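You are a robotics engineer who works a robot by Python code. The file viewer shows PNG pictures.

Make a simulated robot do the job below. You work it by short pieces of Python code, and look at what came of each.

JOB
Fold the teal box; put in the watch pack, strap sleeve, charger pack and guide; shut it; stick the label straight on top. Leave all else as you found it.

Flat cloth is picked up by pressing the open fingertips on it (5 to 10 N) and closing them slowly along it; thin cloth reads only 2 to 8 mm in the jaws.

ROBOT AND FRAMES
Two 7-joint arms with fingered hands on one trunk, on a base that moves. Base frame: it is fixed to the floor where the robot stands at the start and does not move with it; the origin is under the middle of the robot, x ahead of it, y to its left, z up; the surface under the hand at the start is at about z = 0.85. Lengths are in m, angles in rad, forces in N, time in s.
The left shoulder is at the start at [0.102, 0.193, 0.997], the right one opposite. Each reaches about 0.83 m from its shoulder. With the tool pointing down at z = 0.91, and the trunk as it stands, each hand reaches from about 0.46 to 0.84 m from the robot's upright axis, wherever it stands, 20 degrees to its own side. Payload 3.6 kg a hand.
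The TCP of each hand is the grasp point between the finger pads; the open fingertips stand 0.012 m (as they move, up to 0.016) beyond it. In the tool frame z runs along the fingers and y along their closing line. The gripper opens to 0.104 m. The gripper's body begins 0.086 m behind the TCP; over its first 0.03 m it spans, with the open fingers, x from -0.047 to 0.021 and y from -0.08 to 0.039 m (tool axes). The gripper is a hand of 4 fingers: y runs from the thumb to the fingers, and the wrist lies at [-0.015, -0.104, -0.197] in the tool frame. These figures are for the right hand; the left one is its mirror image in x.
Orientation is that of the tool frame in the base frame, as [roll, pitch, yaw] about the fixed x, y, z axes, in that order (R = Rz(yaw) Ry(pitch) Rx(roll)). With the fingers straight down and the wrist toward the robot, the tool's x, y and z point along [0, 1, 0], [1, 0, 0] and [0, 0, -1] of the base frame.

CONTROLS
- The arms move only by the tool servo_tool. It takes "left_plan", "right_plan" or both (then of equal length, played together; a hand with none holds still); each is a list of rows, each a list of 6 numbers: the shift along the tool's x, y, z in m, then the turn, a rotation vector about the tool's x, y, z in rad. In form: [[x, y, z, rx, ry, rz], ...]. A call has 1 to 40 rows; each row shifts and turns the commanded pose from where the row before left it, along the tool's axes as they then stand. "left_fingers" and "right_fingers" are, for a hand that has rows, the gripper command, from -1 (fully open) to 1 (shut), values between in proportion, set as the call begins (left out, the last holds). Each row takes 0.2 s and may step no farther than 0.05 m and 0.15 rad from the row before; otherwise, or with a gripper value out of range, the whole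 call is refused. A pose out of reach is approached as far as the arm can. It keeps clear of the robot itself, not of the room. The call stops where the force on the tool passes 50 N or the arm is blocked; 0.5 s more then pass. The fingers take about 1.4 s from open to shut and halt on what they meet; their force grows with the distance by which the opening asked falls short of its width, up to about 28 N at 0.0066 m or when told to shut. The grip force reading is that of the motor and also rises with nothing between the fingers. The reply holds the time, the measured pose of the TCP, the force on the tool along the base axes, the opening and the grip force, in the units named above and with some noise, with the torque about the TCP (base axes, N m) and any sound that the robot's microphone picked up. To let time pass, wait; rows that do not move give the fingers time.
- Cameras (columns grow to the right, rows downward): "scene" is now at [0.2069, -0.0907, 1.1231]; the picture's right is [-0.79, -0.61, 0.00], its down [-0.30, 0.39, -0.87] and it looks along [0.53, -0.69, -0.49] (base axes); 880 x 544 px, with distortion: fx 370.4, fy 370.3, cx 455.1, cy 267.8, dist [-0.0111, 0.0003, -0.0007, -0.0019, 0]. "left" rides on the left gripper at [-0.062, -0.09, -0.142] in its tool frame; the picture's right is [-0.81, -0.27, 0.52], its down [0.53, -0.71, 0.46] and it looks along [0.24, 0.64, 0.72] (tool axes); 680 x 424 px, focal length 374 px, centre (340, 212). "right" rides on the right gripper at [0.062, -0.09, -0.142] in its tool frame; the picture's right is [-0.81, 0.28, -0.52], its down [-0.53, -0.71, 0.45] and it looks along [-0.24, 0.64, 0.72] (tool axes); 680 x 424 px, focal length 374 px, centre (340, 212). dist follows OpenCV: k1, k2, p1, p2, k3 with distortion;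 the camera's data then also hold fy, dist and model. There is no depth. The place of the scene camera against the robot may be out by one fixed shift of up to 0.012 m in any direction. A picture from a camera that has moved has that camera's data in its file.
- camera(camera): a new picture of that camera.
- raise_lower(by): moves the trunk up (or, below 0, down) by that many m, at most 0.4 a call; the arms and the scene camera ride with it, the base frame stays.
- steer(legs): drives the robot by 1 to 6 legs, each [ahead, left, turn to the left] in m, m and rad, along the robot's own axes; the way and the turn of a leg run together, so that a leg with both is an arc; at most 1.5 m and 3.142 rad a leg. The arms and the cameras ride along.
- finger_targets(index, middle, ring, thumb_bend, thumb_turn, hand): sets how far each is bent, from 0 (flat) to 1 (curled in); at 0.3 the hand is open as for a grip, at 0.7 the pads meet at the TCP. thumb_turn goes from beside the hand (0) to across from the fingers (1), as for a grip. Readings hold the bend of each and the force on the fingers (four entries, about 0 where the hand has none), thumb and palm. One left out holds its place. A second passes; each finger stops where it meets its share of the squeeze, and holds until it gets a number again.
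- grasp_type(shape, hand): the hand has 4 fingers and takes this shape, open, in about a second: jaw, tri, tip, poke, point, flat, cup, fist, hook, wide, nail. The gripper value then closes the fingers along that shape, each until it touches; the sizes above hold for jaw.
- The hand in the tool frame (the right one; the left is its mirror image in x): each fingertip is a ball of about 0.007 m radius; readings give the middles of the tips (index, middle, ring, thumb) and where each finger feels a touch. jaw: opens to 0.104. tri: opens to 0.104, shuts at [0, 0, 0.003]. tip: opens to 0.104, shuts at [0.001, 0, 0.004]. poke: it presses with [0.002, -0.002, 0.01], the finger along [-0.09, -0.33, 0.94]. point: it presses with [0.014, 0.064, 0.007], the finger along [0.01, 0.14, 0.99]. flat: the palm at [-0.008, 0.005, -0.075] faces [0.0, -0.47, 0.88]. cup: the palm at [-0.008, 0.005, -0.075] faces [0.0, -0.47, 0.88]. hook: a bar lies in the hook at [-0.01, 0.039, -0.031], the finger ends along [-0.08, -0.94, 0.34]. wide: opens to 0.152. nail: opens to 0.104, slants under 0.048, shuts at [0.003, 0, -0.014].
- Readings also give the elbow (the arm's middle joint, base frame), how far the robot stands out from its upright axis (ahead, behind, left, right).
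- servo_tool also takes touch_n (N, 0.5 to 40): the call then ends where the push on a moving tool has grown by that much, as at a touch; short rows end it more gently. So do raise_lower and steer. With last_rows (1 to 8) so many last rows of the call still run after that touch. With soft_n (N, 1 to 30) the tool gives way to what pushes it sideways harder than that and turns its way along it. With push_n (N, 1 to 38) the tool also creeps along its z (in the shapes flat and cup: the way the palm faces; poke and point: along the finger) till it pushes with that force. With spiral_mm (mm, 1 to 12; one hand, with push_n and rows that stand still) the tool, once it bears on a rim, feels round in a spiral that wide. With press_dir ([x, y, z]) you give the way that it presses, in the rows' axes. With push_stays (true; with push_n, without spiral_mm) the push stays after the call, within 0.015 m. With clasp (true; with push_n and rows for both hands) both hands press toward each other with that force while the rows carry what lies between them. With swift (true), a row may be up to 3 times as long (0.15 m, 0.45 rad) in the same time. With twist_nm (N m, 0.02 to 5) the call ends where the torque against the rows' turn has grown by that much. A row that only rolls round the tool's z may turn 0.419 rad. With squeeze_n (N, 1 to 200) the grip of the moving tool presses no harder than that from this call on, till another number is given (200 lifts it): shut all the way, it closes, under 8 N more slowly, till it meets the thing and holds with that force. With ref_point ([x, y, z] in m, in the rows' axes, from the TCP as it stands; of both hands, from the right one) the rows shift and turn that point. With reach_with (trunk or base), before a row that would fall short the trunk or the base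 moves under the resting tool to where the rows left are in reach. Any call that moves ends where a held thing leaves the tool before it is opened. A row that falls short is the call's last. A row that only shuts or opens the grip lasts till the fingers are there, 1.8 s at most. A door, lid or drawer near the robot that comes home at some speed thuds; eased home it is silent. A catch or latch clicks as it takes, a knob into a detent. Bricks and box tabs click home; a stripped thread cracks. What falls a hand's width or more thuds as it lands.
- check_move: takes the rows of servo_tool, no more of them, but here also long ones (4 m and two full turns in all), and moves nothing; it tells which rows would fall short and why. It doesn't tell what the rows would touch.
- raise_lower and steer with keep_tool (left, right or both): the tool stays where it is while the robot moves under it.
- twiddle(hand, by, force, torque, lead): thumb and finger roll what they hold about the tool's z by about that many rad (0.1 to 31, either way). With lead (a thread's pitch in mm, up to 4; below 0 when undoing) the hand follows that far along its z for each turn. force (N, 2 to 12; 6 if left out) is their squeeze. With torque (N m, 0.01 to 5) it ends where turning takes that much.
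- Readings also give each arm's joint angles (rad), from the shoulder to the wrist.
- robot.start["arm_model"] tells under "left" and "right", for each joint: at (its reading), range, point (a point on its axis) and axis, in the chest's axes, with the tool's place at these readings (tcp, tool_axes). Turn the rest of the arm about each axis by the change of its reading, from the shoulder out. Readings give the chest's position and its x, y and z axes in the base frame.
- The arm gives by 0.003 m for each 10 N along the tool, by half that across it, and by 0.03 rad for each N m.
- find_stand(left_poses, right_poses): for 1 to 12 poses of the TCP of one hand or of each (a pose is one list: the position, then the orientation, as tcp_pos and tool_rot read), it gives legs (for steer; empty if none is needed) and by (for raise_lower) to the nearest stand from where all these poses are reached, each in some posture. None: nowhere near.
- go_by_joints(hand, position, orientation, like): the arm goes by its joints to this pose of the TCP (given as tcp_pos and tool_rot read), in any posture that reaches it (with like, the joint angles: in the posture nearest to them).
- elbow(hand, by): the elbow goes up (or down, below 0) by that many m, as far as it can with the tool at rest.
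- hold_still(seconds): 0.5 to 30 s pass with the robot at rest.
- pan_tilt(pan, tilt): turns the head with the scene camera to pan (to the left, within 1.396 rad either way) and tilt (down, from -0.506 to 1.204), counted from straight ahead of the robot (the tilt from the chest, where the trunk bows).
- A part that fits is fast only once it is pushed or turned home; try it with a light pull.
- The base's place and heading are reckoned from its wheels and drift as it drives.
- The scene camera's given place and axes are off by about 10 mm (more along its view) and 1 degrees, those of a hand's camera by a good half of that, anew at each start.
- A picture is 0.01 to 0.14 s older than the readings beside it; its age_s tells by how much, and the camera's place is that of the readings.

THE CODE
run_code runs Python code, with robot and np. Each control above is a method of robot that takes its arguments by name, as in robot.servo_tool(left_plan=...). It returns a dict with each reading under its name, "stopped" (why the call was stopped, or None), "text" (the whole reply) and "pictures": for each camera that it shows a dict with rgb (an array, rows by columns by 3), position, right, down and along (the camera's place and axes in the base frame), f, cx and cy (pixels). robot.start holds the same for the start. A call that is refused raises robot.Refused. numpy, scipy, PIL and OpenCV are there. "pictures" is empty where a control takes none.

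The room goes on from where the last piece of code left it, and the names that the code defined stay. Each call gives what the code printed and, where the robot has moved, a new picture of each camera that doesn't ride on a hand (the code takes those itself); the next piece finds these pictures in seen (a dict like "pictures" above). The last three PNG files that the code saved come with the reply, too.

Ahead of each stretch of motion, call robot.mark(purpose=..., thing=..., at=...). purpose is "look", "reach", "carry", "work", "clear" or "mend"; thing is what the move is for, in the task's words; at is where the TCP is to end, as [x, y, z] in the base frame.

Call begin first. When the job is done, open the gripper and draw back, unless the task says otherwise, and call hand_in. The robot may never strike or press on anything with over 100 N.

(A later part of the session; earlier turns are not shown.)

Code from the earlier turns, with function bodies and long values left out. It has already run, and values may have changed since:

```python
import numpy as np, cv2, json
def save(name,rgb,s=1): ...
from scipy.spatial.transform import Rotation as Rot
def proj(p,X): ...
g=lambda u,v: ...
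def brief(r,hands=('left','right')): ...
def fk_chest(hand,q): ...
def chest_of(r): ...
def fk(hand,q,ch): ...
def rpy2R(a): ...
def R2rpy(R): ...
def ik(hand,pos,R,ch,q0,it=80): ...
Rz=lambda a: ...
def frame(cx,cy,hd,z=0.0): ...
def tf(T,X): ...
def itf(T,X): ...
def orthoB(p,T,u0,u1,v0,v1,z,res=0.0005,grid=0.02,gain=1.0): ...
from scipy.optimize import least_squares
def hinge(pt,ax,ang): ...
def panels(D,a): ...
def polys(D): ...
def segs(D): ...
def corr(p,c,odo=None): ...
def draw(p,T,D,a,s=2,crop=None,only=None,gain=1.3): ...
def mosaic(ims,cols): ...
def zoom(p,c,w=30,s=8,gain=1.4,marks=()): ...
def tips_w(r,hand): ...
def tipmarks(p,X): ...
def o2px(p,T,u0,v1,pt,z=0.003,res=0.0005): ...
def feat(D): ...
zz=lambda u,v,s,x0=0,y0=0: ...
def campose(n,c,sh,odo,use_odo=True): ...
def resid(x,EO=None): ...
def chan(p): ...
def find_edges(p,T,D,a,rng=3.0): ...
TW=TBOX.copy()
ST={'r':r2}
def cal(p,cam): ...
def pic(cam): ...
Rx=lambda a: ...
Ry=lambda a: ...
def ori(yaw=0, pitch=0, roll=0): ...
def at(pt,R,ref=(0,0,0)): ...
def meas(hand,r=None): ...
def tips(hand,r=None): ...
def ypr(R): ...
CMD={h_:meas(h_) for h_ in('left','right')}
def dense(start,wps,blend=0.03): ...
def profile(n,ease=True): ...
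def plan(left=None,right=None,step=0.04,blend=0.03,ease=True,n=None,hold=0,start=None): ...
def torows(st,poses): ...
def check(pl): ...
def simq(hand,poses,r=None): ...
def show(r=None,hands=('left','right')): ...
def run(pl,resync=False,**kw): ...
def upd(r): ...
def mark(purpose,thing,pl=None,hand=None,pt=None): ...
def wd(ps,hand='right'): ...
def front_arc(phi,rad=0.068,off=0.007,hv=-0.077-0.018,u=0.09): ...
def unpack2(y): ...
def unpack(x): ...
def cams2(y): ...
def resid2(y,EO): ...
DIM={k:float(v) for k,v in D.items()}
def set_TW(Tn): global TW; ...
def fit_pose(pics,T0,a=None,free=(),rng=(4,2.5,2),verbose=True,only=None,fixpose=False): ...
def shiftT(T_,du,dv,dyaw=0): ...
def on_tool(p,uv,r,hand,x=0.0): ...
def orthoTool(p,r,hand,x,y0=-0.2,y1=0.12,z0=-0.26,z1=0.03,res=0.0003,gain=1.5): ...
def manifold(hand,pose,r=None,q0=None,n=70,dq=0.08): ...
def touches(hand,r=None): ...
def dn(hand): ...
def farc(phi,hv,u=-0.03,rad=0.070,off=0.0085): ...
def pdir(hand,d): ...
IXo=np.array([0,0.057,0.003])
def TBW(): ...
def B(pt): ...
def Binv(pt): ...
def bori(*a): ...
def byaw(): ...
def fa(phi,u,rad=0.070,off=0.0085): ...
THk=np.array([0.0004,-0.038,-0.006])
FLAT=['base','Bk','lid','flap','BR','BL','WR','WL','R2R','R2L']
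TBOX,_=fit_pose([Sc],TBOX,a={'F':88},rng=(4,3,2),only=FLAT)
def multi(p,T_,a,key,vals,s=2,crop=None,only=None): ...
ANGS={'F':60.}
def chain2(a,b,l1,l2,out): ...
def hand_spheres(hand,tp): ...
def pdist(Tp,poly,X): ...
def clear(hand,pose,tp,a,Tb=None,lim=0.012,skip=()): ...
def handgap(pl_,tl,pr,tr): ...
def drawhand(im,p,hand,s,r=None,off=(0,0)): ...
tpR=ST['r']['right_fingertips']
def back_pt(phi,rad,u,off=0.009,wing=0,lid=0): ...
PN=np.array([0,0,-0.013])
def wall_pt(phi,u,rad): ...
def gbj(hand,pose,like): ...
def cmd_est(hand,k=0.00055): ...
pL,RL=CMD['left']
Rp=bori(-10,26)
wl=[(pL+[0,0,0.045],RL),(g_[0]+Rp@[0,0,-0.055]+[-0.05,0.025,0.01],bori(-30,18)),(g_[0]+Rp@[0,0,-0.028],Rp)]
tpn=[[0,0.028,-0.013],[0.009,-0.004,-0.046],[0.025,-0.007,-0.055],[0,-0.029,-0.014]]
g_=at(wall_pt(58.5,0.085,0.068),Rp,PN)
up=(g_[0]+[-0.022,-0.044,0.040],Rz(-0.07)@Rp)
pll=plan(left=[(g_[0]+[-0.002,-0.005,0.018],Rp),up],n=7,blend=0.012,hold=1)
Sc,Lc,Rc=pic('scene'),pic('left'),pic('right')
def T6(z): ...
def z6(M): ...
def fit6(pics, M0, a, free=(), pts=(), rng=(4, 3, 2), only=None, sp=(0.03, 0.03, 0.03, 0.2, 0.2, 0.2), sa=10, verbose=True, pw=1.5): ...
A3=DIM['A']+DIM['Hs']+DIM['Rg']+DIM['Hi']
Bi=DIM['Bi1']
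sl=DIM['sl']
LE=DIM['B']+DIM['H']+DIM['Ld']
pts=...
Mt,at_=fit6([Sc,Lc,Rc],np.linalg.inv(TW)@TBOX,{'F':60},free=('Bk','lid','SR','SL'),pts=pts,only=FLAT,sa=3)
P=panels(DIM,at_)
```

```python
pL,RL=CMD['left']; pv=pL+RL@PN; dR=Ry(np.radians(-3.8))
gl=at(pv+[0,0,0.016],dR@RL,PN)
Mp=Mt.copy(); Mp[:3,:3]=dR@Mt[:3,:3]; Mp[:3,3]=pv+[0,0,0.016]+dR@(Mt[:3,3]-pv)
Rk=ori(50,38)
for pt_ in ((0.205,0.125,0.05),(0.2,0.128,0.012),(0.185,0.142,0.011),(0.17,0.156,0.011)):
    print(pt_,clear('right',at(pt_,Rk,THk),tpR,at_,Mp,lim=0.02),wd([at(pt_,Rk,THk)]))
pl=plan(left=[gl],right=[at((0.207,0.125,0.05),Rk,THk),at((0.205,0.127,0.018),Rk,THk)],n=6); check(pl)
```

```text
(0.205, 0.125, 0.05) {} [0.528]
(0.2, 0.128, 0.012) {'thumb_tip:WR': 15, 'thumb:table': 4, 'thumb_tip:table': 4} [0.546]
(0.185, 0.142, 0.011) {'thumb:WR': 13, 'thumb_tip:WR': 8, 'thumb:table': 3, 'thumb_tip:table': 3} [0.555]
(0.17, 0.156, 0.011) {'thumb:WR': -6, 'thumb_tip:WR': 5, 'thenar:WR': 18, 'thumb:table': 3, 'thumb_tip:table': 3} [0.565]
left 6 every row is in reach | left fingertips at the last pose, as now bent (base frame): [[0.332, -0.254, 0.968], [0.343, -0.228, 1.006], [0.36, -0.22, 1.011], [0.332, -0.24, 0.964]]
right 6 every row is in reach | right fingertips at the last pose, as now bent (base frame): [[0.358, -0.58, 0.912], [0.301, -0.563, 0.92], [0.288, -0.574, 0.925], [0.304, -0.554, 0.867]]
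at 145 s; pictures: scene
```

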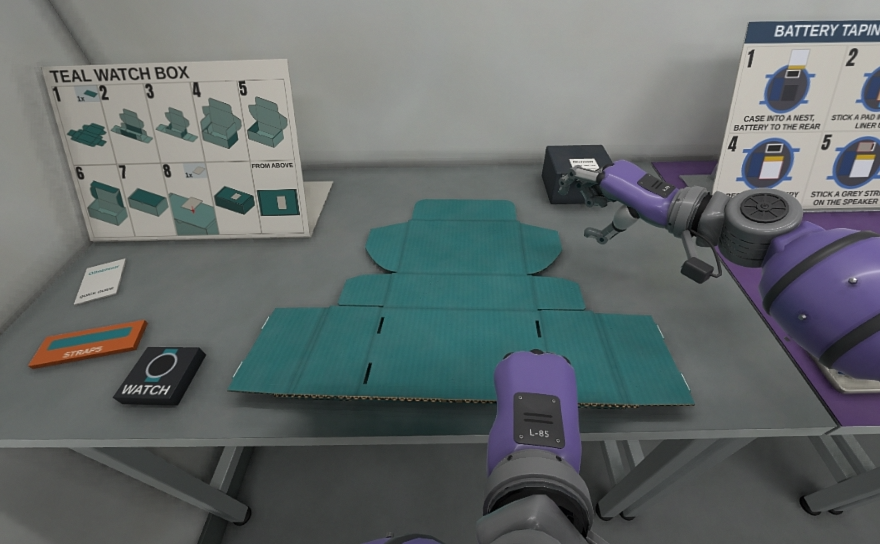

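```python
mark('reach','teal box lid wing',pl,'right'); run(pl); show()
Sc,Lc,Rc=pic('scene'),pic('left'),pic('right')
Mt,at_=fit6([Sc,Lc,Rc],Mp,at_,free=('Bk','lid','SR','SL'),only=FLAT,sa=3,rng=(6,4,3,2))
P=panels(DIM,at_)
for k,q in (('WR',(.152,.21)),('WR',(.17,.235)),('WR',(.176,.272)),('BR',(.187,.137)),('R2R',(.279,.07)),('R2L',(-.279,.07)),('flap',(.09,.376)),('flap',(-.09,.376)),('WL',(-.176,.272))): print(k,(tf(Mt@P[k],[q[0],q[1],0])*1000).round(1))
save('b.png',draw(Rc,TW@Mt,DIM,at_,2))
```

```text
t 147.2 stopped: None {'left_touch': [[-0.0039, -0.0019, -0.0111], None, None, [-0.0003, -0.005, -0.0109]], "left joints allow a turn about the tool's z of": [5.411, -0.698], "right joints allow a turn about the tool's z of": [0.349, -0.698]}
  left tcp [ 101.6 -154.7  104.3] cmd err [-0.6 -1.2  0.4] ypr [-4.8 26.1 -3.6] F [-0.4  0.5 -0.8] gap 0.0001 ff [11.0, 0.0, 0.0, 0.1, 11.3, 0.1] bend [0.77, 1.0, 1.0, 1.0, 1.0]
     tips [[104.8, -158.1, 117.6], [87.7, -181.0, 156.3], [70.1, -184.5, 160.3], [102.6, -171.6, 113.6]] elbow [-168. -372.   66.] q [ 0.68  0.09 -1.24  2.33 -0.68 -1.7   0.89]
  right tcp [181.5 148.8  36.8] cmd err [ 2.  -0.1  0.1] ypr [49.7 38.   0.1] F [ 0.3  0.  -0.6] gap 0.0596 ff [0.0, 0.0, 0.1, 0.0, 0.1, 0.0] bend [0.5, 0.93, 0.95, 0.38, 1.0]
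     tips [[161.2, 165.4, 63.6], [211.8, 135.2, 71.0], [228.1, 142.7, 76.5], [206.9, 126.9, 17.4]] elbow [ 386. -251.  175.] q [ 1.09  0.64 -0.65  1.09  2.12 -0.66 -1.39]
base at [ 21.  -58.6  37.4] yaw,roll,pitch [-1.1 -1.8 -8.2] {'Bk': 2.4, 'lid': 2.1, 'SR': -0.3, 'SL': -0.1} n [132, 64, 74] rms 0.49
WR [177.8 147.   19.7]
WR [196.3 171.6  18.6]
WR [203.2 208.4  16.4]
BR [211.2  73.5  26.2]
R2R [301.5   5.   35.4]
R2L [-256.1   16.2   18.4]
flap [119.5 313.9   6.8]
flap [-60.4 317.5   1.2]
WL [-148.6  215.4    5.4]
at 147 s; pictures: scene, b.png
```

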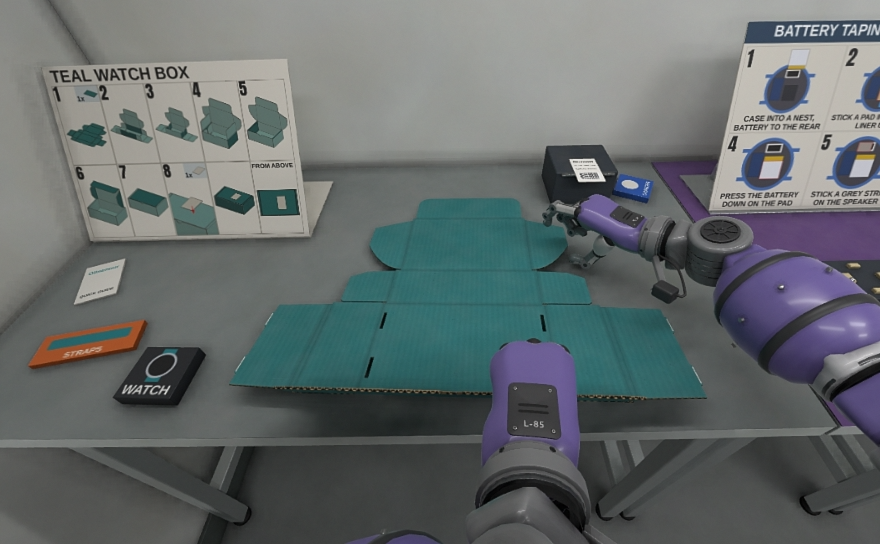

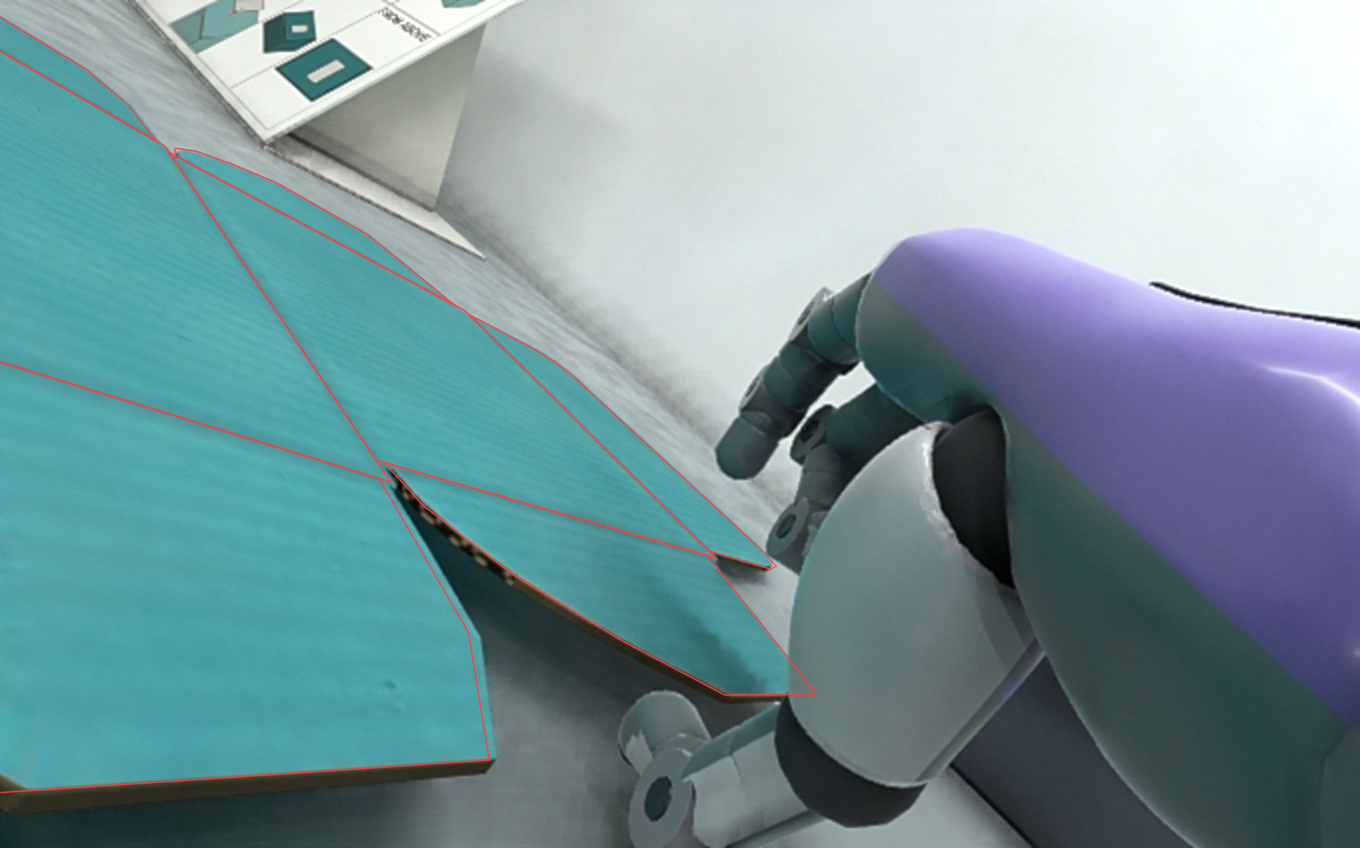

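```python
CMD['right']=meas('right')
tgt=tf(Mt@P['WR'],[0.158,0.2145,0]); tgt[2]=0.0098
print(tgt,clear('right',at(tgt,Rk,THk),tpR,at_,Mt))
pl=plan(right=[at((0.203,0.132,0.0105),Rk,THk),at(tgt,Rk,THk)],n=6,blend=0.008,hold=1)
mark('reach','teal box lid wing',pl); run(pl); show(hands=['right']); print(touches('right'))
Rc=pic('right'); save('b.png',draw(Rc,TW@Mt,DIM,at_,2))
```

```text
[0.1839 0.1514 0.0098] {'thumb:WR': 3, 'thumb_tip:WR': -1, 'thumb:table': 2, 'thumb_tip:table': 2}
t 148.8 stopped: None {'left_touch': [[-0.0036, -0.0018, -0.0115], None, None, [-0.0004, -0.0053, -0.0108]], "right joints allow a turn about the tool's z of": [0.349, -0.349]}
  right tcp [157.3 173.6  27.6] cmd err [-1.1  0.2 -0.9] ypr [50.1 38.   0. ] F [ 0.2 -1.   0. ] gap 0.0596 ff [0.0, 0.0, 0.1, 0.0, 0.0, 0.1] bend [0.5, 0.93, 0.95, 0.38, 1.0]
     tips [[136.8, 189.9, 54.4], [187.6, 160.2, 61.8], [203.8, 167.7, 67.3], [182.9, 151.9, 8.2]] elbow [ 351. -228.  172.] q [ 1.18  0.51 -0.65  0.9   2.1  -0.71 -1.46]
[]
at 149 s; pictures: scene, b.png
```

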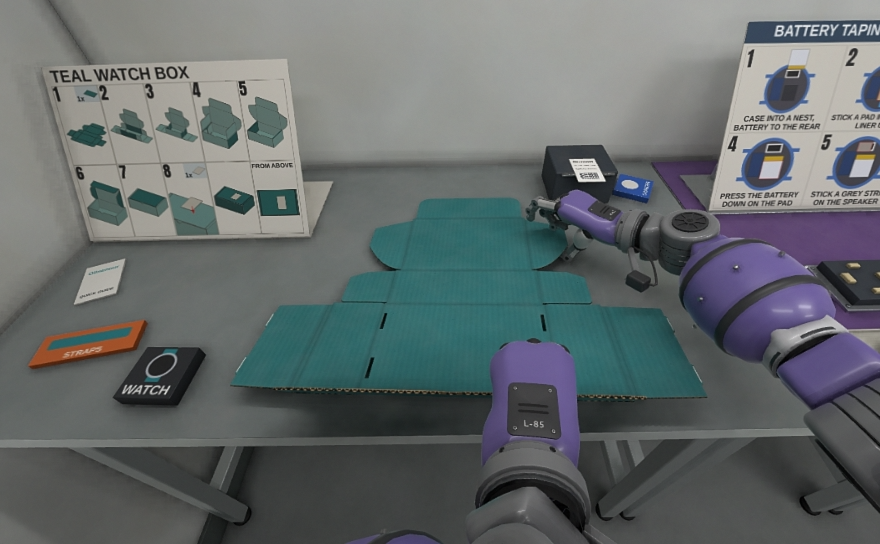

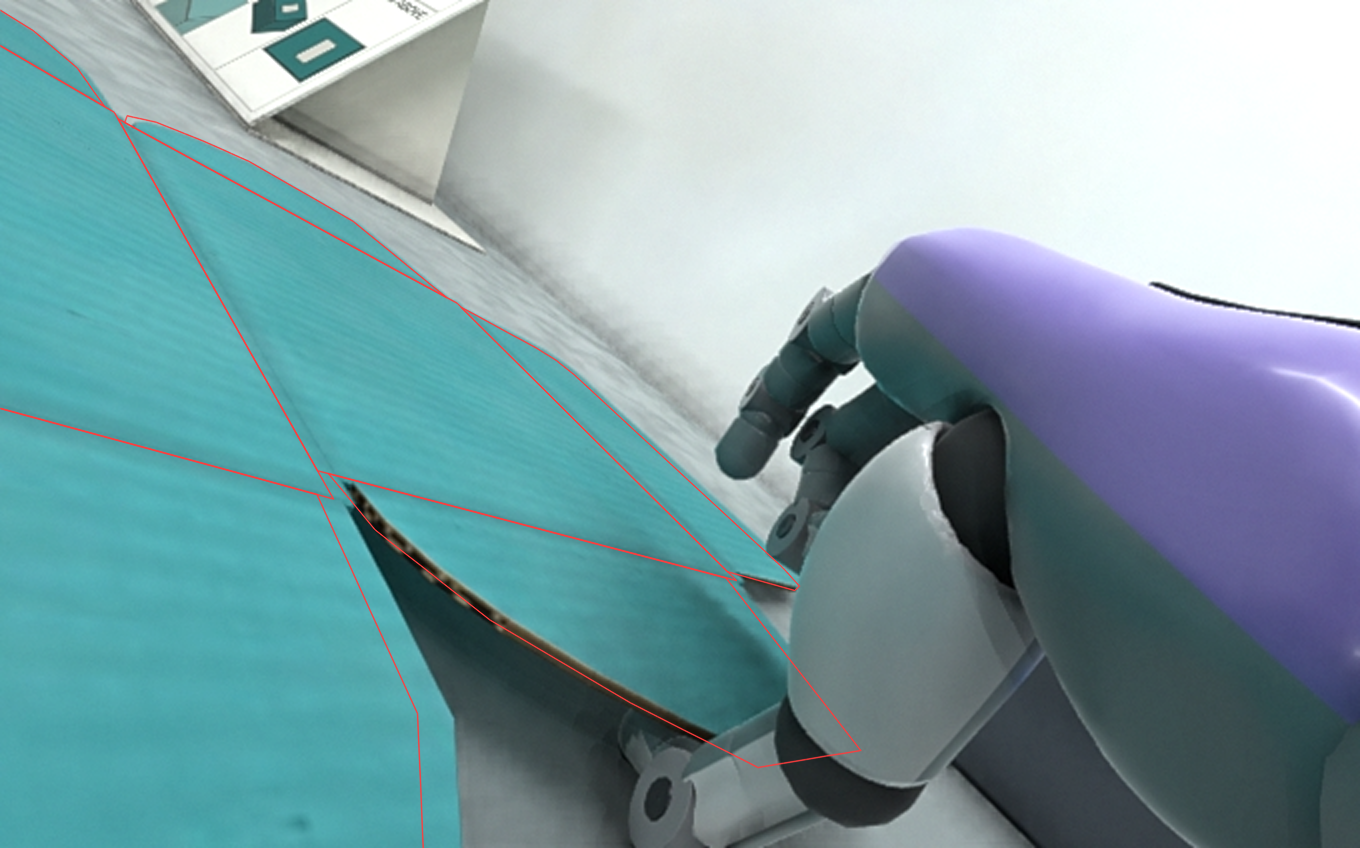

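```python
pL,RL=CMD['left']; pv=pL+RL@PN
dn_=at([pv[0]+0.002,pv[1],0.0605],Ry(np.radians(3.8))@RL,PN)
pl=plan(left=[dn_],n=6); mark('carry','teal box',pl); run(pl)
run(plan(left=[dn_],n=1),left_fingers=0.25); show()
Sc,Lc,Rc=pic('scene'),pic('left'),pic('right')
M0=T6([0.019,-0.059,0.008,np.radians(-0.7),0,np.radians(2.5)])
Mt,at_=fit6([Sc,Lc,Rc],M0,{'F':60,'Bk':1,'lid':0},free=('Bk','lid','SR','SL'),only=FLAT,sa=3,rng=(6,4,3,2))
save('b.png',draw(Rc,TW@Mt,DIM,at_,2)); save('a.png',draw(Sc,TW@Mt,DIM,at_,2,crop=(200,720,150,450)))
```

```text
t 152.9 stopped: None {'left_mean force': [-0.22, 0.24, 0.23], 'right_mean force': [-0.1, -0.19, -0.27], 'right_touch': [None, None, None, [-0.0014, -0.0394, -0.0188]], "left joints allow a turn about the tool's z of": [5.411, -0.698]}
  left tcp [ 103.1 -153.1   54.8] cmd err [-0.3  0.4  6. ] ypr [-4.9 26.  -0.5] F [ 0.2 -0.  -0.3] gap 0.0403 ff [0.1, 0.0, 0.0, 0.1, 0.0, 0.0] bend [0.65, 0.93, 0.95, 0.44, 1.0]
     tips [[105.3, -135.7, 78.8], [92.0, -177.4, 95.5], [75.8, -181.9, 101.9], [102.2, -183.9, 56.6]] elbow [-184. -388.   59.] q [ 0.64  0.15 -1.29  2.21 -0.73 -1.6   0.98]
  right tcp [156.  174.5  27.7] cmd err [-2.3  1.2 -0.8] ypr [50.3 38.   0.1] F [ 0.9  0.2 -0.2] gap 0.0602 ff [0.0, 0.0, 0.0, 0.1, 0.4, 0.0] bend [0.5, 0.93, 0.95, 0.38, 1.0]
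     tips [[135.6, 190.9, 54.5], [186.5, 161.2, 61.9], [202.7, 168.8, 67.4], [181.9, 153.0, 8.8]] elbow [ 354. -230.  177.] q [ 1.18  0.51 -0.65  0.9   2.1  -0.71 -1.46]
base at [ 21.8 -53.8   6. ] yaw,roll,pitch [-1.3 -1.5  0.1] {'Bk': 2.1, 'lid': 0.3, 'SR': 0.6, 'SL': 0.8} n [143, 61, 58] rms 0.56
at 153 s; pictures: scene, b.png, a.png
```

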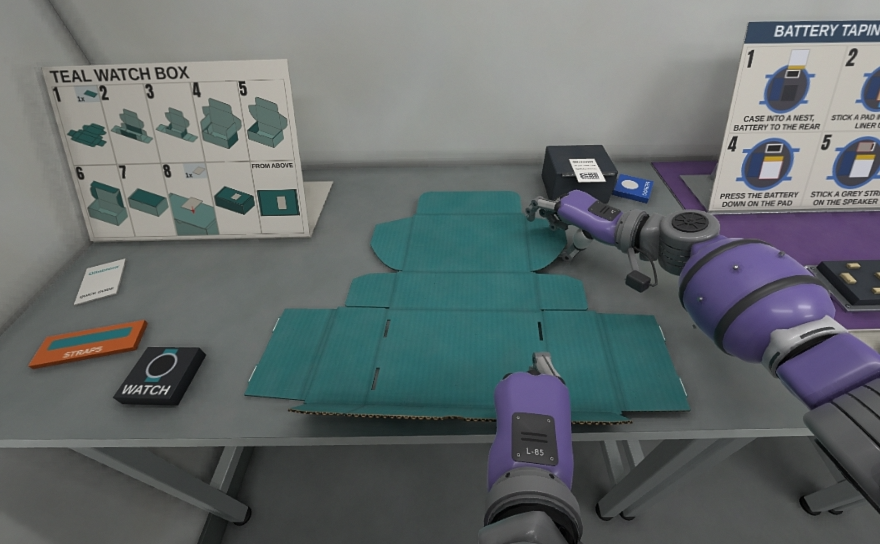

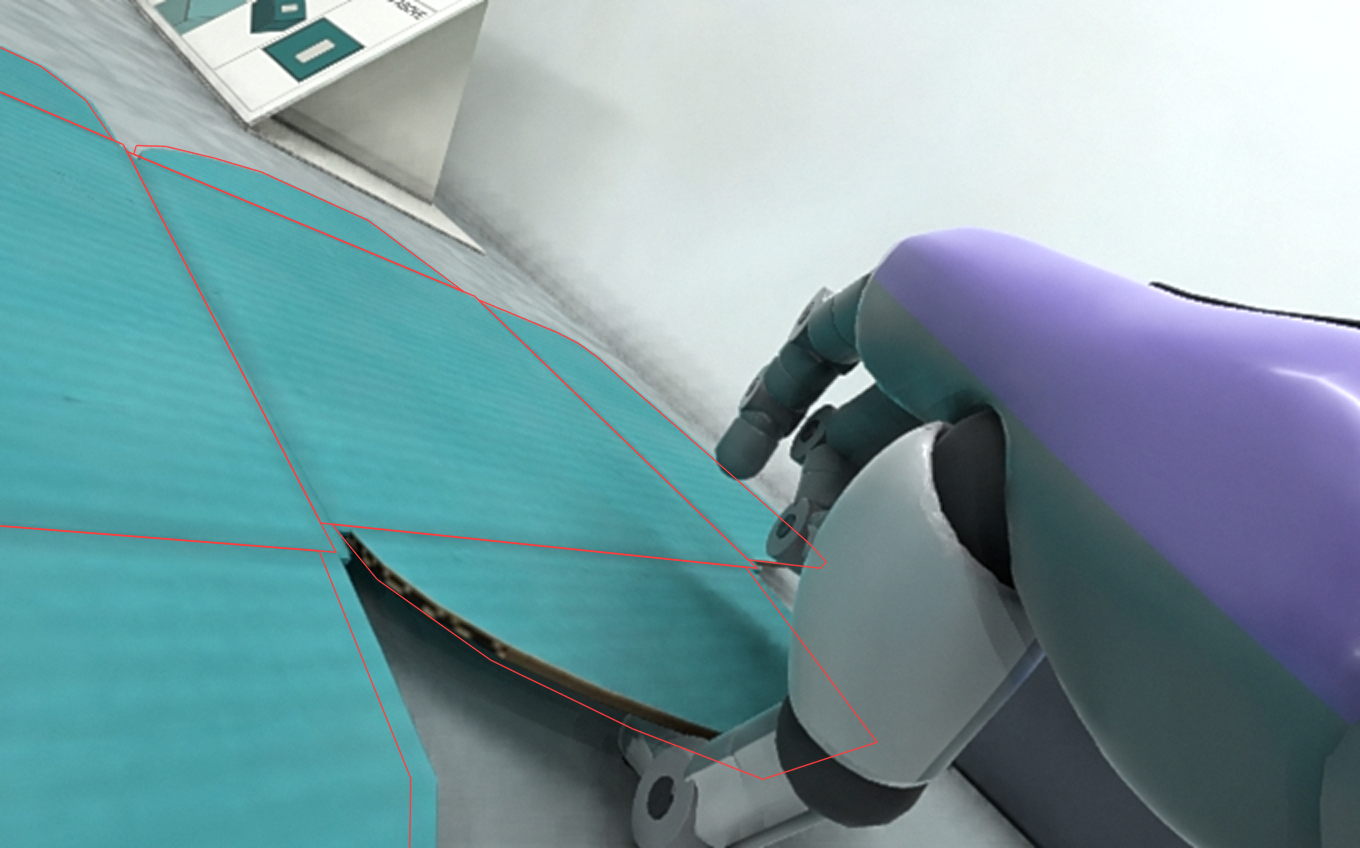

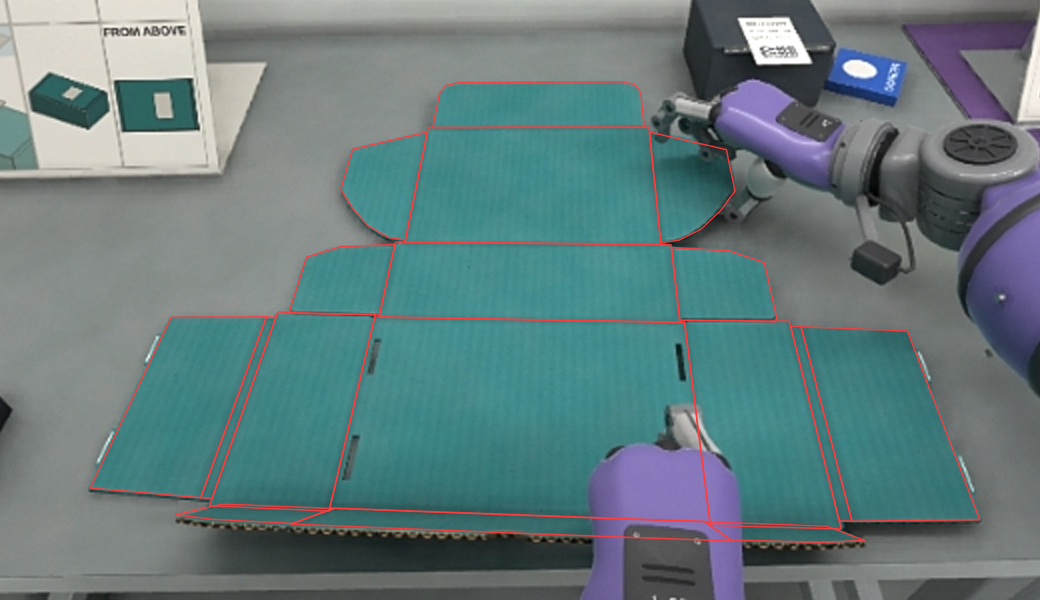

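```python
def setbox(M):
    global TBOX
    z=z6(M); TBOX=TW@T6([z[0],z[1],0.003,z[3],0,0])
setbox(Mt); CMD['left']=meas('left'); pL,RL=CMD['left']
RLh=bori(-72,0); tpo=[[0,0.058,0.002],[0.009,-0.004,-0.046],[0.025,-0.007,-0.055],[0,-0.059,0.0013]]
w1=(pL+RL@[0,0,-0.035],RL)
wl=[w1,(B([0.03,-0.05,0.105]),bori(-35,12)),at(B([0.035,0.022,0.065]),bori(-66,2),IXo),at(B([0.035,0.022,0.026]),RLh,IXo)]
pll=plan(left=wl,blend=0.03); check(pll)
print([clear('left',ps,tpn if i<3 else tpo,at_,Mt) for i,ps in enumerate(pll['left'])])
```

```text
left 14 every row is in reach | left fingertips at the last pose, as now bent (base frame): [[0.434, -0.346, 0.888], [0.466, -0.339, 0.921], [0.477, -0.351, 0.93], [0.481, -0.319, 0.889]]
[{'thumb_tip:F': 11}, {}, {}, {}, {'thumb_tip:F': 2}, {'thumb_tip:F': 5}, {}, {}, {}, {}, {}, {}, {}, {}]
at 153 s; pictures: scene
```

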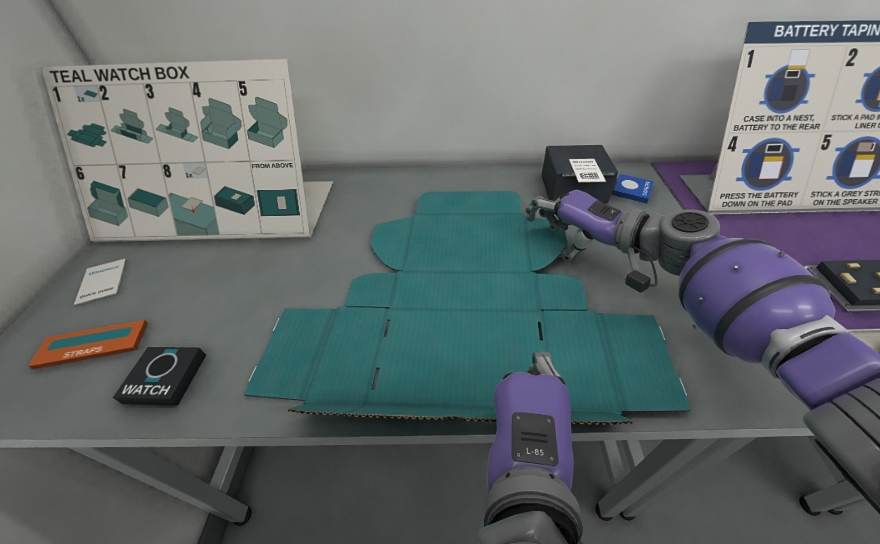

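```python
w1=(pL+RL@[0,0,-0.03]+[0,0,0.018],RL)
wl=[w1,(B([0.03,-0.055,0.122]),bori(-35,12)),at(B([0.035,0.022,0.075]),bori(-66,2),IXo),at(B([0.035,0.022,0.024]),RLh,IXo)]
pll=plan(left=wl,blend=0.03)
print([clear('left',ps,tpn if i<3 else tpo,at_,Mt) for i,ps in enumerate(pll['left'])])
mark('reach','teal box',pll); run({'left':pll['left'][:4]}); run({'left':pll['left'][4:]},left_fingers=-1); CMD['left']=meas('left')
p_,R=CMD['left']
run(plan(left=[(np.array([p_[0],p_[1],0.0115]),R)],n=3,hold=3),push_n=14,push_stays=True,resync=True); show(); print(touches('right'))
Sc,Lc,Rc=pic('scene'),pic('left'),pic('right')
Mt,at_=fit6([Sc,Lc,Rc],np.linalg.inv(TW)@TBOX,{'F':60,'Bk':4,'lid':0,'WR':3},free=('Bk','lid','WR'),only=FLAT,sa=3,rng=(5,4,3,2),sp=(.03,.03,.0003,.2,.001,.001)); setbox(Mt)
save('b.png',draw(Rc,TW@Mt,DIM,at_,2))
print('ball in wing frame',itf(Mt@panels(DIM,at_)['WR'],tips('right')[3]))
```

```text
[{'thumb_tip:F': 9}, {}, {}, {}, {}, {}, {}, {}, {}, {}, {}, {}, {}, {'index_tip:base': 10}]
t 158.1 stopped: None {'left_mean force': [2.47, 1.88, 16.84], 'left_still pressing with': 14, 'left_touch': [[-0.0014, 0.0607, 0.007], None, None, [0.0004, -0.0593, 0.0074]], 'right_mean force': [0.18, -0.65, -0.78], 'right_touch': [None, None, None, [0.0003, -0.0399, -0.0178]], "left joints allow a turn about the tool's z of": [2.618, -2.443]}
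  left tcp [  2.5 -51.2   9.7] cmd err [0. 0. 0.] ypr [-73.1  -0.    0.2] F [-3.5 -0.4 13.3] gap 0.0943 ff [7.4, 0.1, 0.0, 0.0, 5.9, 0.1] bend [0.31, 0.93, 0.95, 0.19, 0.99]
     tips [[59.1, -33.6, 7.3], [-4.5, -44.4, 57.4], [-11.4, -29.4, 64.9], [-55.1, -68.6, 9.1]] elbow [-282. -279.  141.] q [ 1.06  0.44 -0.8   1.73  1.07 -1.3  -0.5 ]
  right tcp [157.3 173.7  26.4] cmd err [-1.1  0.4 -2.1] ypr [50.3 38.   0.1] F [ 0.5  0.7 -1.1] gap 0.0604 ff [0.0, 0.0, 0.0, 0.0, 0.9, 0.1] bend [0.5, 0.93, 0.95, 0.38, 1.0]
     tips [[136.9, 190.1, 53.2], [187.8, 160.5, 60.6], [204.0, 168.1, 66.0], [184.4, 152.5, 7.1]] elbow [ 350. -228.  176.] q [ 1.18  0.51 -0.65  0.9   2.1  -0.71 -1.47]
[None, None, None, [189.7, 146.4, 15.8]]
base at [ 22.2 -52.8   2.4] yaw,roll,pitch [-1.2  0.1  0. ] {'Bk': 4.5, 'lid': 0.4, 'WR': 3.2} n [119, 30, 61] rms 0.72
ball in wing frame [ 0.1576  0.2085 -0.0088]
at 159 s; pictures: scene, b.png
```

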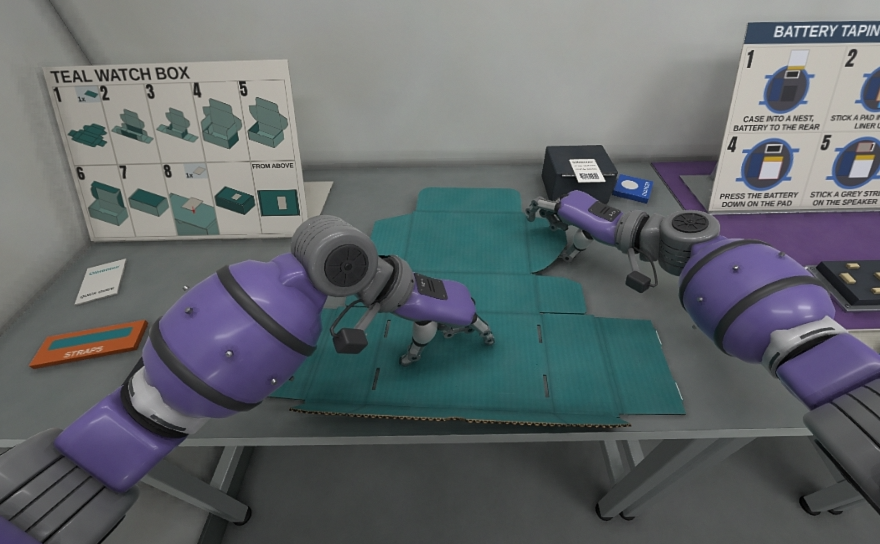

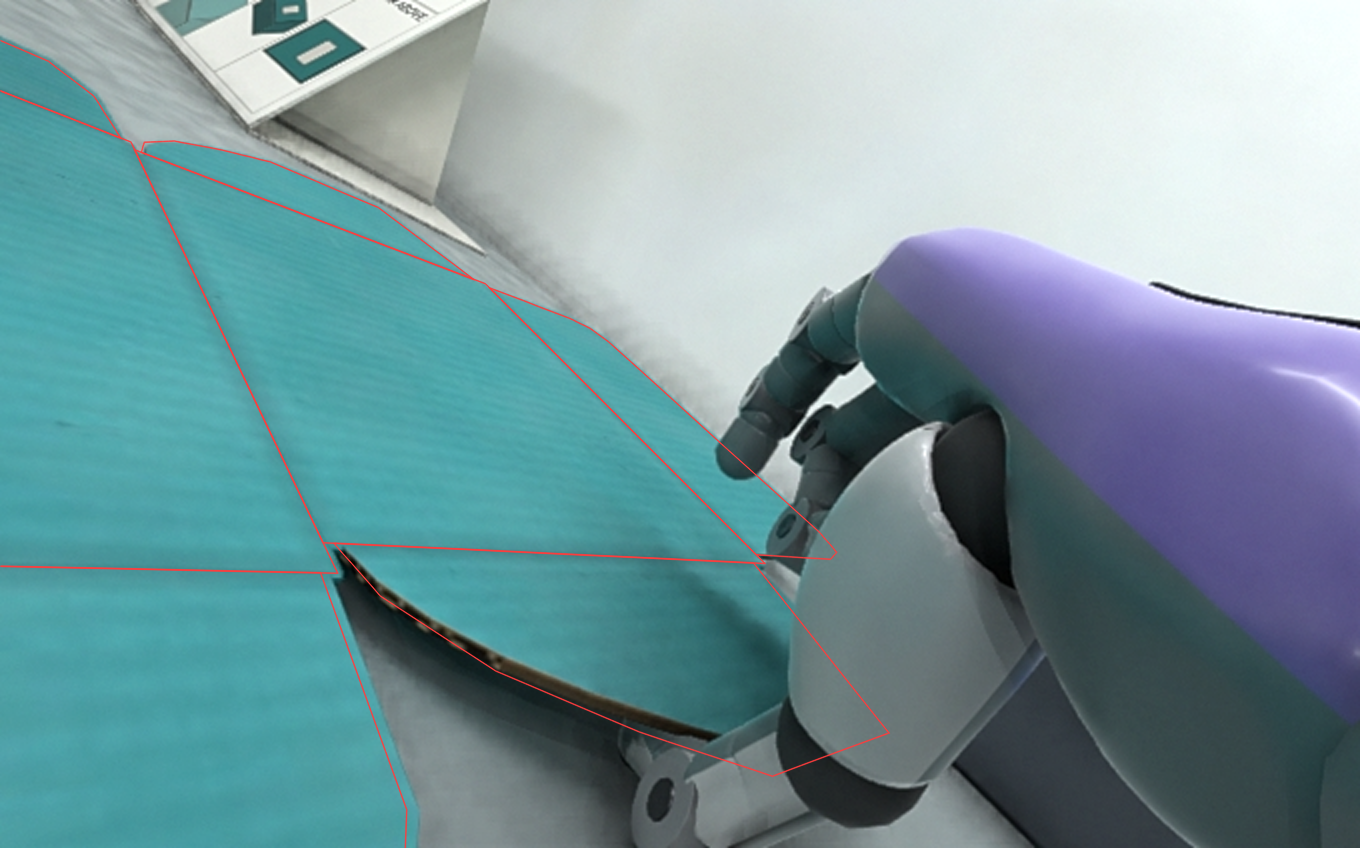

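```python
def crank(phi,rad,u,yw,pt,off=0.0085): return at(back_pt(phi,rad,u,off)+B([0,0.002,0])-B([0,0,0]),bori(yw,pt),THk)
CMD['right']=meas('right')
CR=[(10,0.135,0.157,52,40),(20,0.145,0.159,55,44),(33,0.158,0.160,62,48),(48,0.168,0.160,72,52)]
CR2=[(65,0.172,0.161,84,53),(80,0.172,0.161,88,53),(95,0.172,0.161,88,52)]
for c_ in CR+CR2:
    phi=c_[0]; el=min(1,phi/30); a={'F':60,'Bk':phi-6*el,'WR':8*el,'lid':6*el}; ps=crank(*c_)
    print(phi,wd([ps]),clear('right',ps,tpR,a),clear('left',CMD['left'],ST['r']['left_fingertips'],a,skip=('index_tip','thumb_tip')))
pl=plan(right=[crank(*c_) for c_ in CR],step=0.022,blend=0.015,hold=1); check(plan(right=[crank(*c_) for c_ in CR+CR2]))
mark('work','teal box back wall',pl); run(pl); show(); print(touches('right'))
Sc,Lc,Rc=pic('scene'),pic('left'),pic('right')
a={'F':60,'Bk':42,'WR':8,'lid':6}
save('b.png',mosaic([draw(Lc,TBOX,DIM,a,1.3),draw(Rc,TBOX,DIM,a,1.3)],2)); save('a.png',draw(Sc,TBOX,DIM,a,2,crop=(200,720,60,450)))
```

```text
10 [0.572] {'thumb:WR': 2, 'thumb_tip:WR': -1, 'thumb:table': 6, 'thumb_tip:table': 7} {}
20 [0.576] {'thumb:WR': -2, 'thumb_tip:WR': -1} {}
33 [0.584] {'thumb:WR': -2, 'thumb_tip:WR': 0} {}
48 [0.589] {'thumb:WR': 1, 'thumb_tip:WR': 1} {}
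65 [0.584] {'index_tip:lid': 10, 'index_tip:WR': 11, 'thumb:WR': 5, 'thumb_tip:WR': 3} {}
80 [0.553] {'index_tip:lid': 2, 'index_tip:flap': 6, 'index_tip:WR': 6, 'thumb:WR': 5, 'thumb_tip:WR': 3} {}
95 [0.509] {'index_tip:lid': 4, 'index_tip:flap': 7, 'index_tip:WR': 7, 'thumb:WR': 4, 'thumb_tip:WR': 2} {}
right 10 every row is in reach | right fingertips at the last pose, as now bent (base frame): [[0.345, -0.434, 1.085], [0.29, -0.454, 1.078], [0.285, -0.471, 1.081], [0.299, -0.443, 1.025]]
t 163.8 stopped: None {'left_still pressing with': 14, 'left_touch': [[-0.0021, 0.0604, 0.0071], None, None, [0.0007, -0.0647, 0.0045]], 'right_touch': [None, None, None, [0.0045, -0.0329, -0.0062]], "right joints allow a turn about the tool's z of": [0.873, -0.175]}
  left tcp [  6.4 -47.9   9.3] cmd err [ 3.9  3.3 -0.4] ypr [-73.1   1.4   0.1] F [ 2.3  0.8 14.1] gap 0.0945 ff [13.4, 0.1, 0.0, 0.1, 0.7, 0.0] bend [0.33, 0.93, 0.95, 0.14, 0.97]
     tips [[59.4, -31.9, 7.7], [-1.7, -41.4, 56.9], [-8.8, -26.4, 64.3], [-53.8, -67.0, 9.4]] elbow [-280. -283.  139.] q [ 1.05  0.44 -0.79  1.73  1.08 -1.27 -0.51]
  right tcp [160.3 151.6 147.2] cmd err [ 0.5 -1.3  0.8] ypr [70.5 51.7 -0.4] F [ 0.5 -0.1 -2.3] gap 0.0603 ff [0.1, 0.0, 0.1, 0.0, 2.3, 0.1] bend [0.5, 0.93, 0.95, 0.38, 1.0]
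     tips [[142.0, 157.2, 179.4], [200.2, 147.0, 173.0], [213.7, 159.4, 176.6], [186.7, 142.4, 120.9]] elbow [ 342. -192.  223.] q [ 1.37  0.48 -0.5   0.68  2.24 -1.27 -1.61]
[None, None, None, [182.7, 139.0, 125.2]]
at 165 s; pictures: scene, b.png, a.png
```

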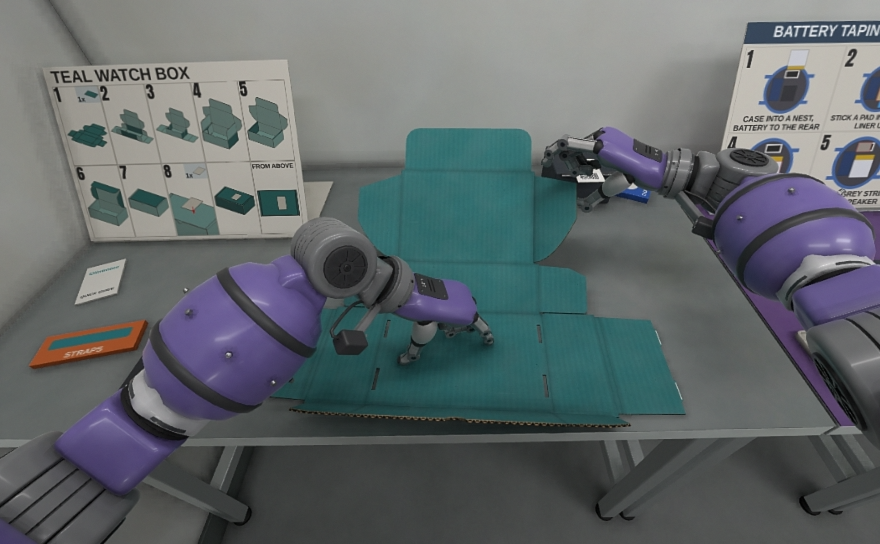

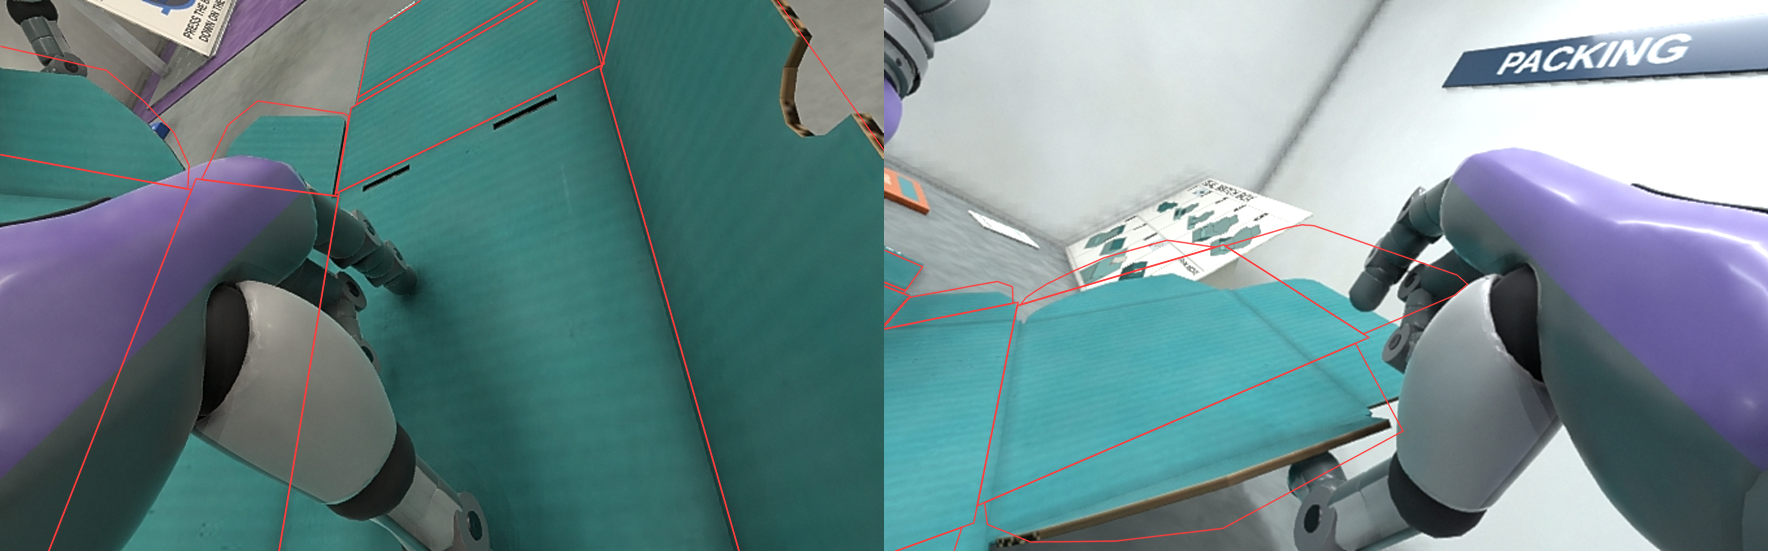

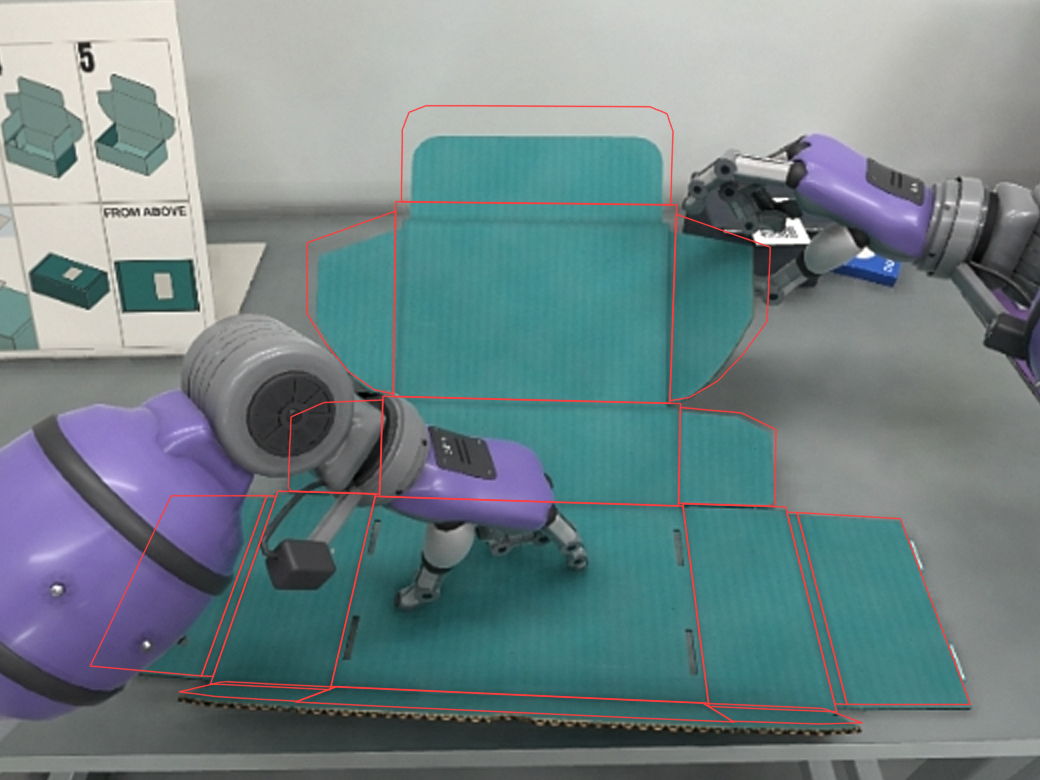

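```python
Al=DIM['Al']; L0_=DIM['B']+DIM['H']
pts=[(Sc,'lid',(Al,LE),zz(668,222,2,200,60)),(Sc,'lid',(-Al,LE),zz(405,218,2,200,60)),(Sc,'WR',(DIM['Wg'],LE-32),zz(752,240,2,200,60)),(Sc,'WR',(DIM['Wg'],L0_+63),zz(753,305,2,200,60)),(Sc,'WL',(-DIM['Wg'],LE-32),zz(318,255,2,200,60)),
     (Rc,'WR',(DIM['Wg'],LE-32),zz(1388-884,419,1.3)),(Rc,'lid',(-Al,LE),zz(1233-884,290,1.3))]
Mt,at_=fit6([Sc,Lc,Rc],np.linalg.inv(TW)@TBOX,{'F':60,'Bk':36,'lid':3,'WR':35},free=('Bk','lid','WR','flap','F'),pts=pts,only=FLAT,sa=10,rng=(4,3,2),sp=(.003,.003,.0003,.02,.001,.001))
print('ball in wing frame',itf(Mt@panels(DIM,at_)['WR'],tips('right')[3]),'touch',itf(Mt@panels(DIM,at_)['WR'],np.array(touches('right')[3])/1000))
save('b.png',mosaic([draw(Lc,TW@Mt,DIM,at_,1.3),draw(Rc,TW@Mt,DIM,at_,1.3)],2)); save('a.png',draw(Sc,TW@Mt,DIM,at_,2,crop=(200,720,60,450)))
```

```text
base at [ 22.  -52.8   2.8] yaw,roll,pitch [-1.  0.  0.] {'Bk': 32.3, 'lid': 6.0, 'WR': 34.3, 'flap': 0.3, 'F': 60.0} n [123, 32, 73] rms 0.89
ball in wing frame [ 0.1661  0.2456 -0.0096] touch [ 0.166   0.2455 -0.0029]
at 165 s; pictures: b.png, a.png
```

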